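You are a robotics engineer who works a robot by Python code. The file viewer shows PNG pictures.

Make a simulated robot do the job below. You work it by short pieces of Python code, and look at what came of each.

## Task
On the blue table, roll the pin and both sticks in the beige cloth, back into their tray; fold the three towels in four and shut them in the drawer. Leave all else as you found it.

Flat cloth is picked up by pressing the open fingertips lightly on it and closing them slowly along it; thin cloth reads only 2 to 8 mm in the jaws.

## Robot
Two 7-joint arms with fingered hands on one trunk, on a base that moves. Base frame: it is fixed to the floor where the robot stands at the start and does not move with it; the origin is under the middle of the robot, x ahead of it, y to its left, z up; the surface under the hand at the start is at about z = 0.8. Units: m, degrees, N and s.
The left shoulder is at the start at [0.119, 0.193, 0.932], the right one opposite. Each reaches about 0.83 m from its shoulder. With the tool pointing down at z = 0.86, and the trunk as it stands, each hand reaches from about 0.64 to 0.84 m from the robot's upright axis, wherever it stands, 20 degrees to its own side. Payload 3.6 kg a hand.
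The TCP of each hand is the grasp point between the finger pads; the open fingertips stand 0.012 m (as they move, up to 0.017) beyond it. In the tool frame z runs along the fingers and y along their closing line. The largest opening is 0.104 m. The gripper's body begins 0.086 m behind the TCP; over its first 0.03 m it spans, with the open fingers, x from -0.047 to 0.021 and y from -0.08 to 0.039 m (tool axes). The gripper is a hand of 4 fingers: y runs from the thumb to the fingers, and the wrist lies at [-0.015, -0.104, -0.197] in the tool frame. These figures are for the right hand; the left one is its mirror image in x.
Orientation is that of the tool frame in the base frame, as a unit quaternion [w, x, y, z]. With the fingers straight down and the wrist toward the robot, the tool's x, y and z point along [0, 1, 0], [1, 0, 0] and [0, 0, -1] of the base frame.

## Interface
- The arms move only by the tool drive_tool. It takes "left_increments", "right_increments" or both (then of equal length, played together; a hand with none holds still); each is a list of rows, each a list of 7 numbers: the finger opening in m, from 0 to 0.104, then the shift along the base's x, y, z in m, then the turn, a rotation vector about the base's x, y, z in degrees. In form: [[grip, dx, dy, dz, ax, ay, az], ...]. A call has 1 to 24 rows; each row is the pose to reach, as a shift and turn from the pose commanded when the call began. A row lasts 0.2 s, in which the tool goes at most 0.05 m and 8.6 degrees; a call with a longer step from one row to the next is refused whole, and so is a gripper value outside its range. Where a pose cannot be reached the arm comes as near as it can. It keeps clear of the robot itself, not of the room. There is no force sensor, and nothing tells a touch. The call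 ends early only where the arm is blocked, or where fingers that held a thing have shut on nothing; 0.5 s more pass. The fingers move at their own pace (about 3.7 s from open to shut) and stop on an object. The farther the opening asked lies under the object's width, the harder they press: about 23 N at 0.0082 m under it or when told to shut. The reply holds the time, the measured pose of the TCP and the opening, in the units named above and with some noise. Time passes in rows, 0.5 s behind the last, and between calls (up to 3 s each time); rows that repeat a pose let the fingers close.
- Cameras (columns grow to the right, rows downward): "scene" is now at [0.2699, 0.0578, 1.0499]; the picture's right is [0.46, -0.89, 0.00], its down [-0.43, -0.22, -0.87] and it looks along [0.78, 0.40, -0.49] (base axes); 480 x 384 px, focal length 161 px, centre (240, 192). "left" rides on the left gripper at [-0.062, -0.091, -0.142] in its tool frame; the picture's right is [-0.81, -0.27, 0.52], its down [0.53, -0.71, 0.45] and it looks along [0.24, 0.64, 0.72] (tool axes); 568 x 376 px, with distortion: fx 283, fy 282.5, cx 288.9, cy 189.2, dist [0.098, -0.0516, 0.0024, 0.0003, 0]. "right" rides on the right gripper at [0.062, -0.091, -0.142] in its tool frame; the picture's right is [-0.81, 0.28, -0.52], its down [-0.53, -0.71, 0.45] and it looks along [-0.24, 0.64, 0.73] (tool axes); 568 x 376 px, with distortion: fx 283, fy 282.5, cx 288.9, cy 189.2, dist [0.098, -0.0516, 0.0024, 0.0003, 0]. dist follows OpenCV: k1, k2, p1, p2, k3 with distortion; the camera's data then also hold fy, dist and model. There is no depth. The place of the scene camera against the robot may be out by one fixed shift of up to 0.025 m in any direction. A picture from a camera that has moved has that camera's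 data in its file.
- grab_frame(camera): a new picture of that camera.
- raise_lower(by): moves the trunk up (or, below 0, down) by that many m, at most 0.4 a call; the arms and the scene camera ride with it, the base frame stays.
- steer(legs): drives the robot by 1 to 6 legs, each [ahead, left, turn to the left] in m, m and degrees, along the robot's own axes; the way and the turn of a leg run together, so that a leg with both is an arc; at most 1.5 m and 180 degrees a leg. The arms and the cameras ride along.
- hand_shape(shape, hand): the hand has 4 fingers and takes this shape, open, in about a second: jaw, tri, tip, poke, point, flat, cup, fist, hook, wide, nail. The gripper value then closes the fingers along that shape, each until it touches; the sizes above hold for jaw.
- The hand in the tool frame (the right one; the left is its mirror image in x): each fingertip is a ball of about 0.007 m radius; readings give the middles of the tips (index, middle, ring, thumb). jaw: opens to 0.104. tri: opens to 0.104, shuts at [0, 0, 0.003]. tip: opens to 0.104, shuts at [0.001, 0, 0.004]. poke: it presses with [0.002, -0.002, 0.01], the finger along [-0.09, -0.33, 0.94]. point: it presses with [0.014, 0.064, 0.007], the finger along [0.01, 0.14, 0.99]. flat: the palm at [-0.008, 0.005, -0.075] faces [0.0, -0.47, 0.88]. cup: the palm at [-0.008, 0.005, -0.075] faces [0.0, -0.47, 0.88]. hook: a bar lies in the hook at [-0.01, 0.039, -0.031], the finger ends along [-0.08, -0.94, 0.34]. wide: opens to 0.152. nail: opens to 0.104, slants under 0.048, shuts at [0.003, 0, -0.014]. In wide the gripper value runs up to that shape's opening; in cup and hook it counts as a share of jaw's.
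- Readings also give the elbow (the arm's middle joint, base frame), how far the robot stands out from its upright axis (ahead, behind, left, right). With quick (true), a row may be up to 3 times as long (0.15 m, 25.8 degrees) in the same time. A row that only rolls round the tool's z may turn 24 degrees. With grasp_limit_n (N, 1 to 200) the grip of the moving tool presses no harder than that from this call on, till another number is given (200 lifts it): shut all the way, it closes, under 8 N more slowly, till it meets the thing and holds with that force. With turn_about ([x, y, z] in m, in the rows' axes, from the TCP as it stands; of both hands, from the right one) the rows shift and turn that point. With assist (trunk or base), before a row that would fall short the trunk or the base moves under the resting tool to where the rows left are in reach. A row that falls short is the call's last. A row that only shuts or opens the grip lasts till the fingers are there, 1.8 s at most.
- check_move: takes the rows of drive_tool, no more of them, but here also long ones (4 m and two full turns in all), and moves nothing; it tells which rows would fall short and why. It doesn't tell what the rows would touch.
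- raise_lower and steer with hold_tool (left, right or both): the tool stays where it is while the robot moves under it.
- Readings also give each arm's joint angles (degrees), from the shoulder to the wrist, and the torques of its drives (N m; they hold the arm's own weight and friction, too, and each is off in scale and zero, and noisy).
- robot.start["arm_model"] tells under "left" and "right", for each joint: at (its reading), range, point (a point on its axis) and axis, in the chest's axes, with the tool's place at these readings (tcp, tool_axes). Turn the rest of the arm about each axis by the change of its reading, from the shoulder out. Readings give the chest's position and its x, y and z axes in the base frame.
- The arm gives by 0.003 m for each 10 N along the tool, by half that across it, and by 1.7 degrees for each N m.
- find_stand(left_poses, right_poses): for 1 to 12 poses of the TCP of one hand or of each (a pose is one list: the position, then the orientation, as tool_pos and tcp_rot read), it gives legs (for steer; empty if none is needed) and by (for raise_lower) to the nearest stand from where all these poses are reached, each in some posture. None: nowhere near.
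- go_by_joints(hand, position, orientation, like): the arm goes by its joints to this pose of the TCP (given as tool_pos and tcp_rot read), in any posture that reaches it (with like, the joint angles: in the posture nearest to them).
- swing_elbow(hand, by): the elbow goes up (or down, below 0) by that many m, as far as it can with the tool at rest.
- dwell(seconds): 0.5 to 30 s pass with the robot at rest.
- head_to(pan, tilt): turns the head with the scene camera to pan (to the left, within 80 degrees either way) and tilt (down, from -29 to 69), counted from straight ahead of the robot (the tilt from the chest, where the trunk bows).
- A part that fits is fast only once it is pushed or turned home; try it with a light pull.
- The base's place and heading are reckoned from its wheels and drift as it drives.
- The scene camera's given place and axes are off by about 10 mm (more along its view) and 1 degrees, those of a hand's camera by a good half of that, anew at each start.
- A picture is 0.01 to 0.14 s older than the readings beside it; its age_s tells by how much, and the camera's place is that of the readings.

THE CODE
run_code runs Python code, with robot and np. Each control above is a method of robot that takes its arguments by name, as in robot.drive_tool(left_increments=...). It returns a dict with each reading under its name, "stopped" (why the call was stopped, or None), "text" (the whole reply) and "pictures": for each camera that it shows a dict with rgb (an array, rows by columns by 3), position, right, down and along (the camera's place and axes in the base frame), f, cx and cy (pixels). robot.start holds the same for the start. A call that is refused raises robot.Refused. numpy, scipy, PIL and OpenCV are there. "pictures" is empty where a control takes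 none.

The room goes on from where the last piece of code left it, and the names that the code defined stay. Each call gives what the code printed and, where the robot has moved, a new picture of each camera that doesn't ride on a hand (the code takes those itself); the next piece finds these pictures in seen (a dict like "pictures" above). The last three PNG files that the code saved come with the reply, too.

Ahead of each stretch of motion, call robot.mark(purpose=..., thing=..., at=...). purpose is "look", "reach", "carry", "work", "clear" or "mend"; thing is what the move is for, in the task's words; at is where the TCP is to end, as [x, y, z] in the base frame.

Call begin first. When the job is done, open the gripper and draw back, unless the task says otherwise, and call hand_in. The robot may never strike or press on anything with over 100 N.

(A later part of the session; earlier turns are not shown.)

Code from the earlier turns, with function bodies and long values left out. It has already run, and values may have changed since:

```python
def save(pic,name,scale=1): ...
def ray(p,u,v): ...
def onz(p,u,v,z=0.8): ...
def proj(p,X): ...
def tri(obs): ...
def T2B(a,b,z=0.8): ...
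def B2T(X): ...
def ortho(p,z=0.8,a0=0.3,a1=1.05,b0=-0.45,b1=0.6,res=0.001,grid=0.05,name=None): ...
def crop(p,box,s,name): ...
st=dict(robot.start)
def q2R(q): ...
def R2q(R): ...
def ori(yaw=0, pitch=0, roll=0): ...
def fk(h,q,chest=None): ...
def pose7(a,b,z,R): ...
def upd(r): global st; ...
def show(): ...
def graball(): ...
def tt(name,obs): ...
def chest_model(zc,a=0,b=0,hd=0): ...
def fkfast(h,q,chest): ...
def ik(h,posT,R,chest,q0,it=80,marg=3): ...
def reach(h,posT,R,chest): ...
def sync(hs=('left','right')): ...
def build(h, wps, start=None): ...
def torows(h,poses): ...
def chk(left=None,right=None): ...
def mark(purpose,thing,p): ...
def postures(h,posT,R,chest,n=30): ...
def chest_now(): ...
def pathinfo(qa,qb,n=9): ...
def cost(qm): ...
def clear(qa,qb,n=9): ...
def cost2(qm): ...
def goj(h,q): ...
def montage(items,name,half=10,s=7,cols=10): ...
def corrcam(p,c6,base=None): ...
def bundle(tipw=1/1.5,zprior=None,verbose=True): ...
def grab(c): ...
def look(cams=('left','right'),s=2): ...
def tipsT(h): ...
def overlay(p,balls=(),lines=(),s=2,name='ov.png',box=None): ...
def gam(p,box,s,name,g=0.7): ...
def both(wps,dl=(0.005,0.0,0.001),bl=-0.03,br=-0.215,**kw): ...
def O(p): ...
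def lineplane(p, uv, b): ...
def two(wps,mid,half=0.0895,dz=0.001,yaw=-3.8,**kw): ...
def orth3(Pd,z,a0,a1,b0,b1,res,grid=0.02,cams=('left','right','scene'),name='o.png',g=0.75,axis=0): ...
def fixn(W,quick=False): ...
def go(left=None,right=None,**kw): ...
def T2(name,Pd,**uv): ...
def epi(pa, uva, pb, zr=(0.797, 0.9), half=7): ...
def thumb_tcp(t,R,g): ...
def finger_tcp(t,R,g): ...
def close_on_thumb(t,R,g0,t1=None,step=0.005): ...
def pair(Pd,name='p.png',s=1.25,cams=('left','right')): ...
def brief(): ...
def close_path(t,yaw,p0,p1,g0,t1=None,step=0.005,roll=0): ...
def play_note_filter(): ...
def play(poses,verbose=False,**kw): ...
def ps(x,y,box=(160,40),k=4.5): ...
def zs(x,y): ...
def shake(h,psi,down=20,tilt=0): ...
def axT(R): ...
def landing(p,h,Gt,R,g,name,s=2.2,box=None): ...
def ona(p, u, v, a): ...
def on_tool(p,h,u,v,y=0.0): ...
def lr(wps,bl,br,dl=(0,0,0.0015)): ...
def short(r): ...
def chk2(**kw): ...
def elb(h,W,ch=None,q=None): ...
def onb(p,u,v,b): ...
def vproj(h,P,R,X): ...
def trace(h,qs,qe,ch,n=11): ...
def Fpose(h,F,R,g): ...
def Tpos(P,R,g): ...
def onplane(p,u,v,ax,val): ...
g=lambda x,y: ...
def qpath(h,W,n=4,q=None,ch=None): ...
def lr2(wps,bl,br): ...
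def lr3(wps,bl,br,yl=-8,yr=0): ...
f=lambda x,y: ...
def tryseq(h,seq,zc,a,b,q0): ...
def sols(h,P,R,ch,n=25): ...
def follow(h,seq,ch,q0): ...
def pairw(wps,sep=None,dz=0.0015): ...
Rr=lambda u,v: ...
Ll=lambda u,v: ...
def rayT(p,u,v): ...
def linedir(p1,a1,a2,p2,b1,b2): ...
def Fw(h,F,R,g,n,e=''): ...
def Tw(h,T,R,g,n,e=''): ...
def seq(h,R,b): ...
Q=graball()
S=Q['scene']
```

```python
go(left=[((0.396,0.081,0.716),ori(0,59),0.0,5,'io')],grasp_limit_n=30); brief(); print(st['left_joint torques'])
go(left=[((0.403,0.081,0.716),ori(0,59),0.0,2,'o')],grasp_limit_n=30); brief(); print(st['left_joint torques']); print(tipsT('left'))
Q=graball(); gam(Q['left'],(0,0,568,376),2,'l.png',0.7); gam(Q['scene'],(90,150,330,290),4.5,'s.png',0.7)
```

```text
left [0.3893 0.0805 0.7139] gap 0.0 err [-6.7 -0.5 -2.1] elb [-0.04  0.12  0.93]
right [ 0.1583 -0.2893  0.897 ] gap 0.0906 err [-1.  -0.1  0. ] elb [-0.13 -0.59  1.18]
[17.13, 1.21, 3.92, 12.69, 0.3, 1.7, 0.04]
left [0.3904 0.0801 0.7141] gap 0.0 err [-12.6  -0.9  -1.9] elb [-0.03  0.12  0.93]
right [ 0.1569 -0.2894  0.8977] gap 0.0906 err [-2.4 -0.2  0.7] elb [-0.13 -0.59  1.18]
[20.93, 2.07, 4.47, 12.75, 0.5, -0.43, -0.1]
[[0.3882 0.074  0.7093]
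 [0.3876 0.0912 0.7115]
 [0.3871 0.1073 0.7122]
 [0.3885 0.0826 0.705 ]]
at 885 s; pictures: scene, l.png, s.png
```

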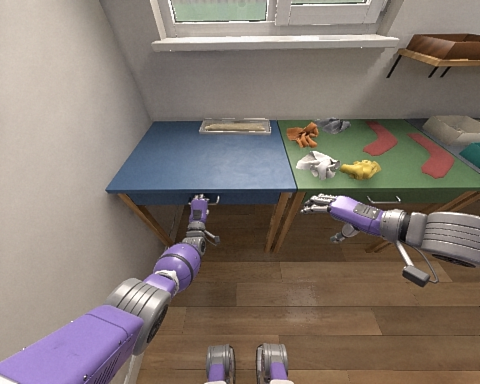

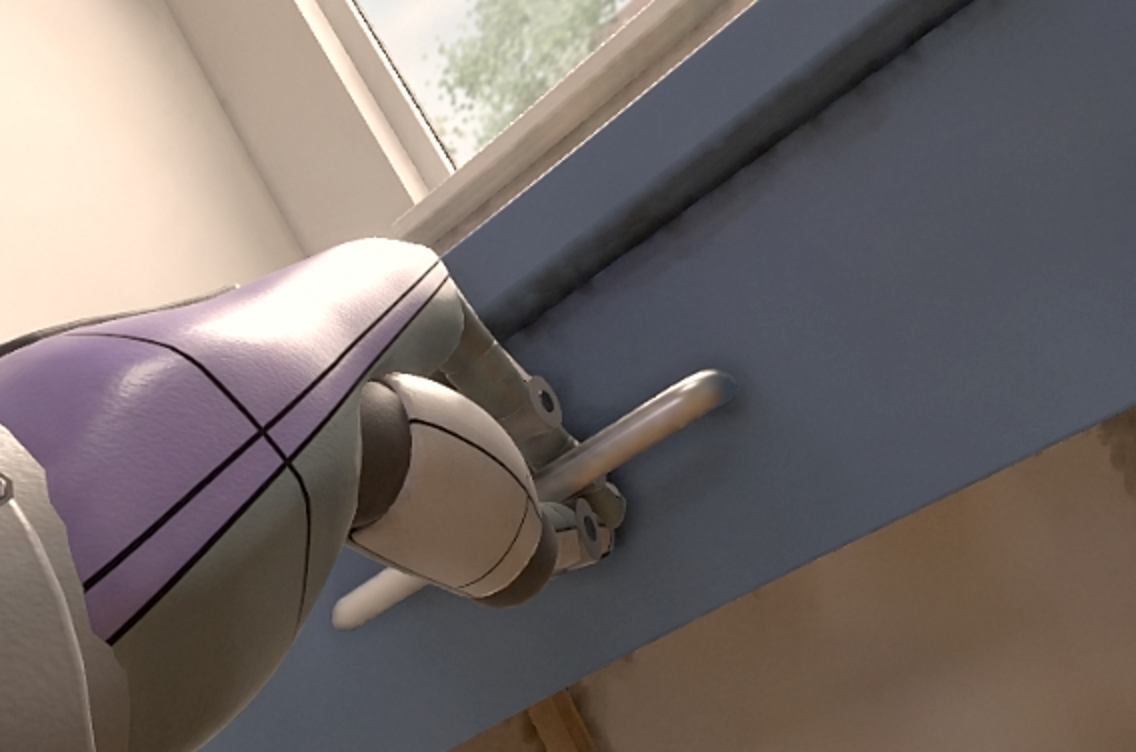

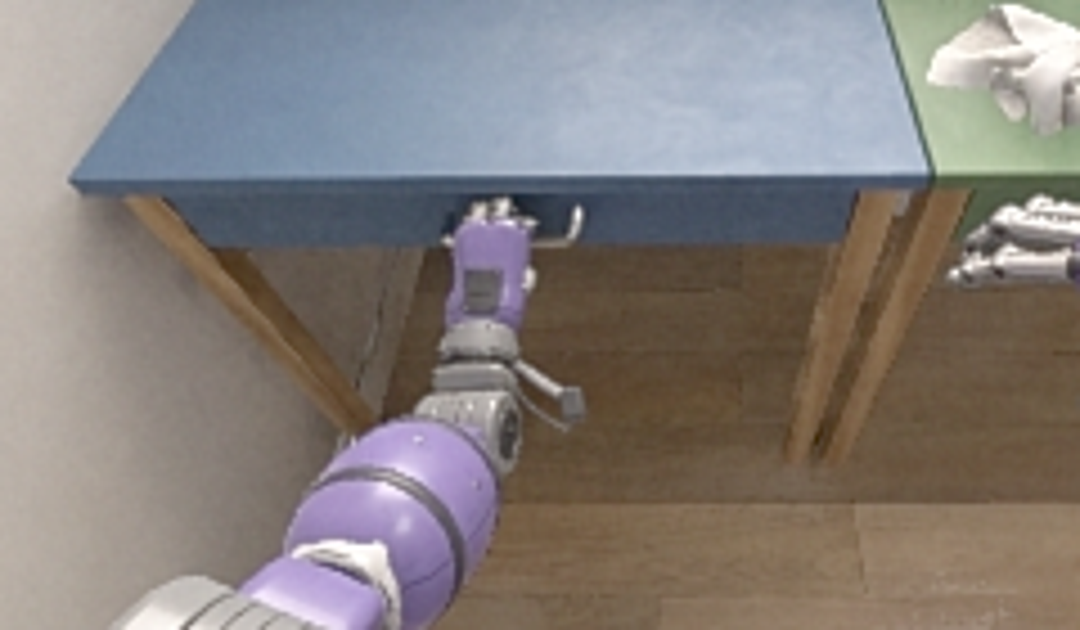

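```python
mark('clear','drawer',(0.20,0.10,0.83))
go(left=[((0.385,0.0805,0.7158),ori(0,59),0.036,1),((0.380,0.0805,0.7185),ori(0,59),0.036,3),((0.376,0.0805,0.7205),ori(0,59),0.036,3)]); brief(); print(tipsT('left'))
assert st['left_finger_gap']>0.028
go(left=[((0.335,0.081,0.743),ori(0,59),0.036,3,'i'),((0.27,0.09,0.785),ori(-5,52),0.07,3),((0.20,0.11,0.84),ori(-14,42),0.09,4,'o')]); show()
Q=graball(); gam(Q['left'],(0,0,568,376),2,'l.png',0.7); gam(Q['scene'],(90,100,480,290),3,'s.png',0.7)
```

```text
left [0.37   0.0807 0.7141] gap 0.039 err [-6.   0.2 -6.4] elb [-0.07  0.13  0.91]
right [ 0.1594 -0.289   0.897 ] gap 0.0906 err [0.1 0.2 0. ] elb [-0.13 -0.59  1.18]
[[0.3896 0.0745 0.738 ]
 [0.3876 0.0909 0.7363]
 [0.3829 0.1079 0.7362]
 [0.3585 0.0808 0.6907]]
left pos [0.2002 0.1101 0.8395] ypr [-13.8  42.    0.1] gap 0.0893 elbow [-0.2846  0.2155  0.943 ] q [-4.8, 21.6, 0.2, 120.9, 37.7, -11.7, -19.3]
right pos [ 0.1594 -0.2893  0.8966] ypr [44.3 20.1 -0.1] gap 0.0906 elbow [-0.1323 -0.5937  1.181 ] q [40.2, 87.7, -53.1, 131.3, 29.8, -9.1, 34.7]
robot [-0.223  -0.0898] 0.7 chest [-0.1842 -0.0909  1.2194] bow 24.2 travel [-0.442, 0.095] out [0.48, 0.26, 0.37, 0.57] head [0.0, 50.0] t 889.8 stopped None
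at 890 s; pictures: scene, l.png, s.png
```

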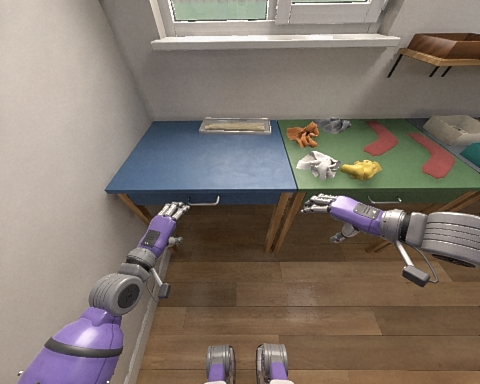

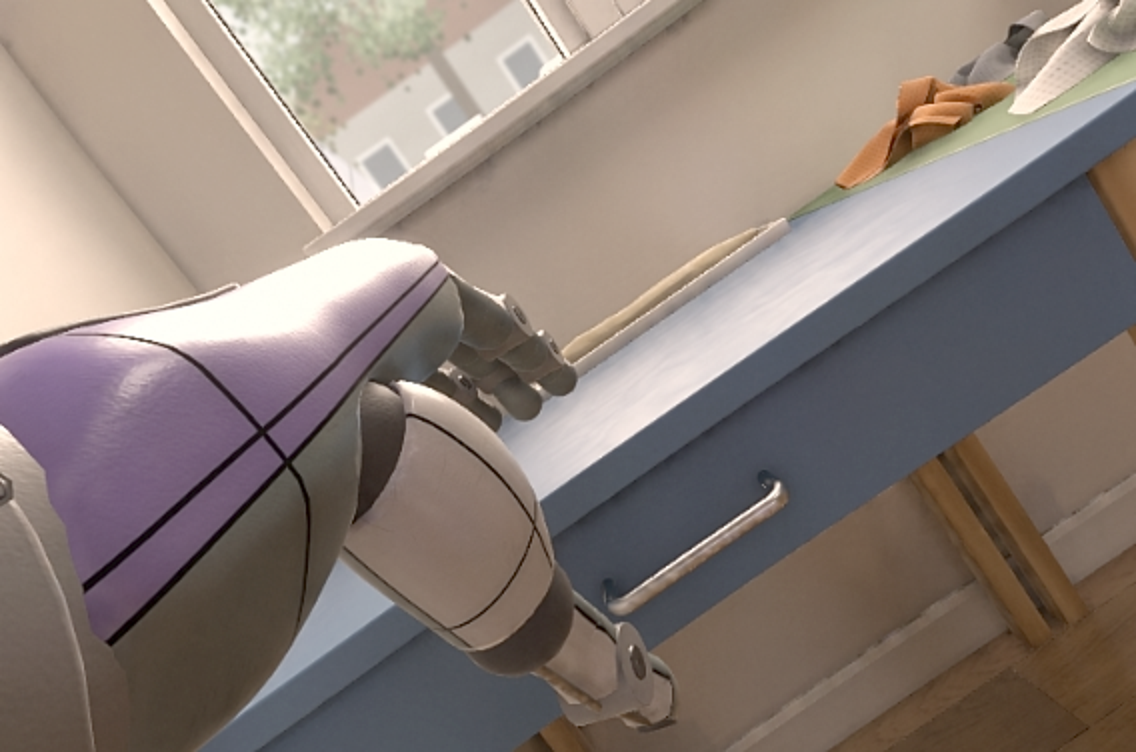

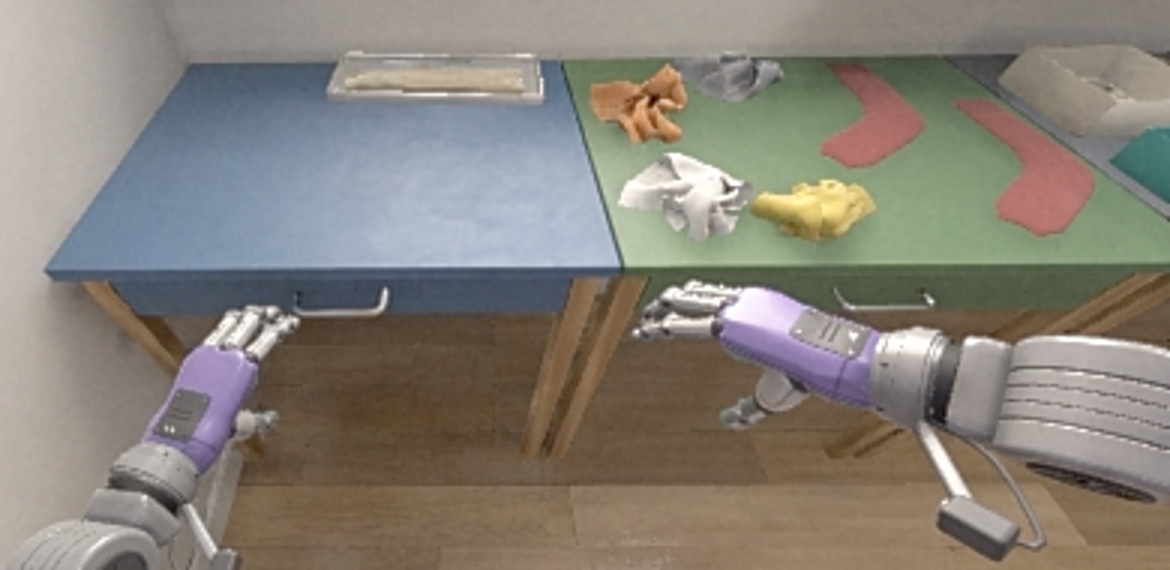

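```python
L=Q['left'];S=Q['scene']
tt('bar right',[(L,779/2,497/2),(S,90+381/3,100+311/3)])
tt('bar left',[(L,618/2,606/2),(S,90+298/3,100+312/3)])
tt('post right',[(L,767/2,481/2),(S,90+386/3,100+291/3)])
for u,v in ((660,580),(700,554),(740,527)): print(onplane(L,u/2,v/2,2,0.7225))
print('blue bar',B2T(onz(S,90+340/3,100+313/3,0.7225)),'green bar',B2T(onz(S,90+890/3,100+305/3,0.7225)))
print('edges',B2T(onz(S,90+340/3,100+269/3,0.8)),B2T(onz(S,90+890/3,100+264/3,0.8)))
ims=[np.asarray(grab('scene')['rgb']).astype(float) for i in range(5)]
S2=dict(S); S2['rgb']=np.mean(ims,0).astype(np.uint8)
gam(S2,(185,108,290,142),10,'t.png',0.9); gam(S2,(100,180,310,220),5,'d.png',0.6)
gam(robot.start['pictures']['scene'],(0,0,480,384),2,'start.png',0.8)
```

```text
bar right [0.3661 0.0298 0.7204] [0.003 0.003]
bar left [0.3619 0.1492 0.7251] [0.0019 0.0019]
post right [0.407  0.0251 0.7148] [0.0016 0.0016]
[0.3648 0.1214 0.7225]
[0.3628 0.0921 0.7225]
[0.3621 0.0629 0.7225]
blue bar [0.3602 0.0863 0.7225] green bar [ 0.359  -0.7085  0.7225]
edges [0.3774 0.0739 0.8   ] [ 0.3701 -0.6629  0.8   ]
at 890 s; pictures: t.png, d.png, start.png
```

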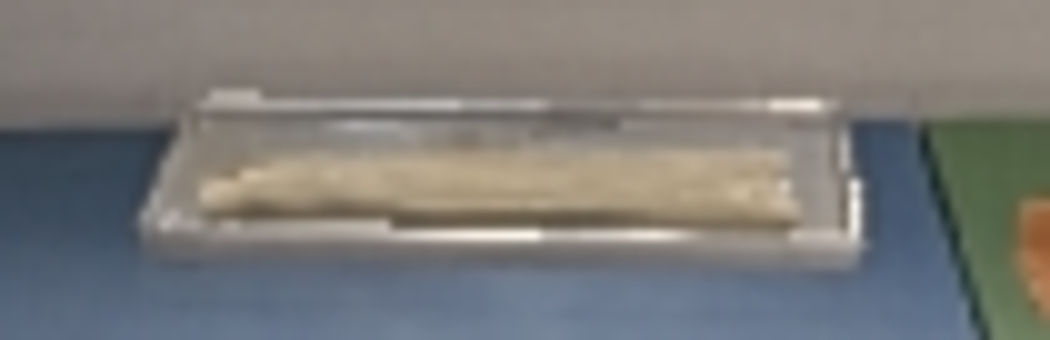

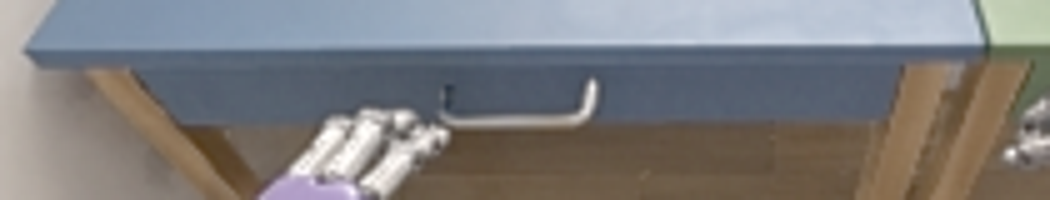

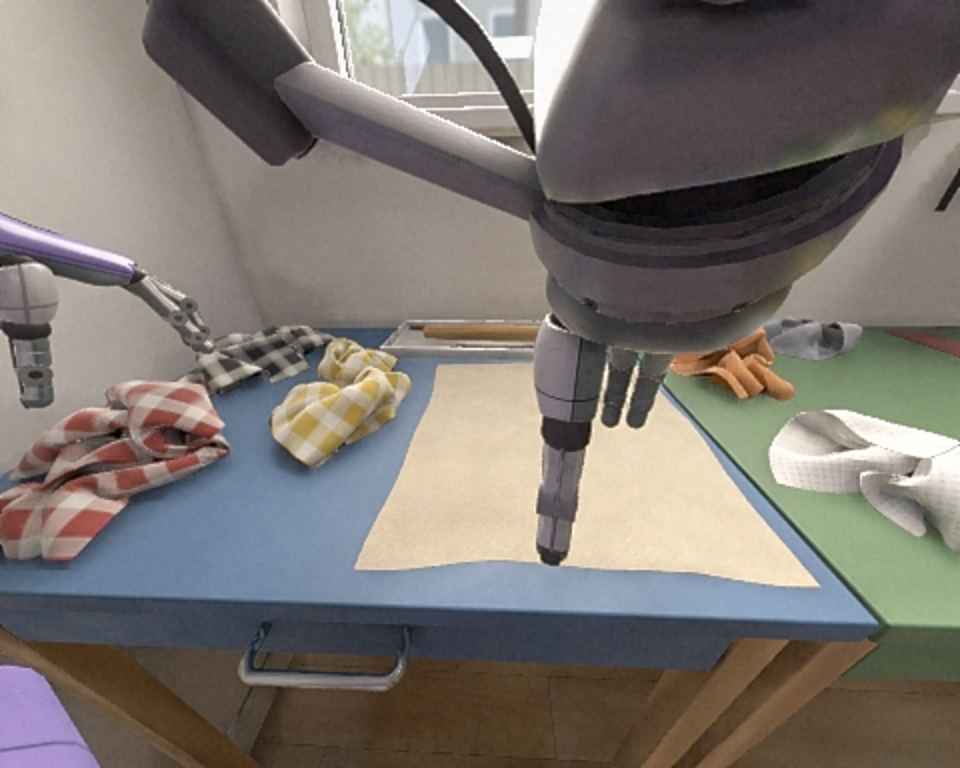

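Request:
hand_in()

```text
Handed in.
```

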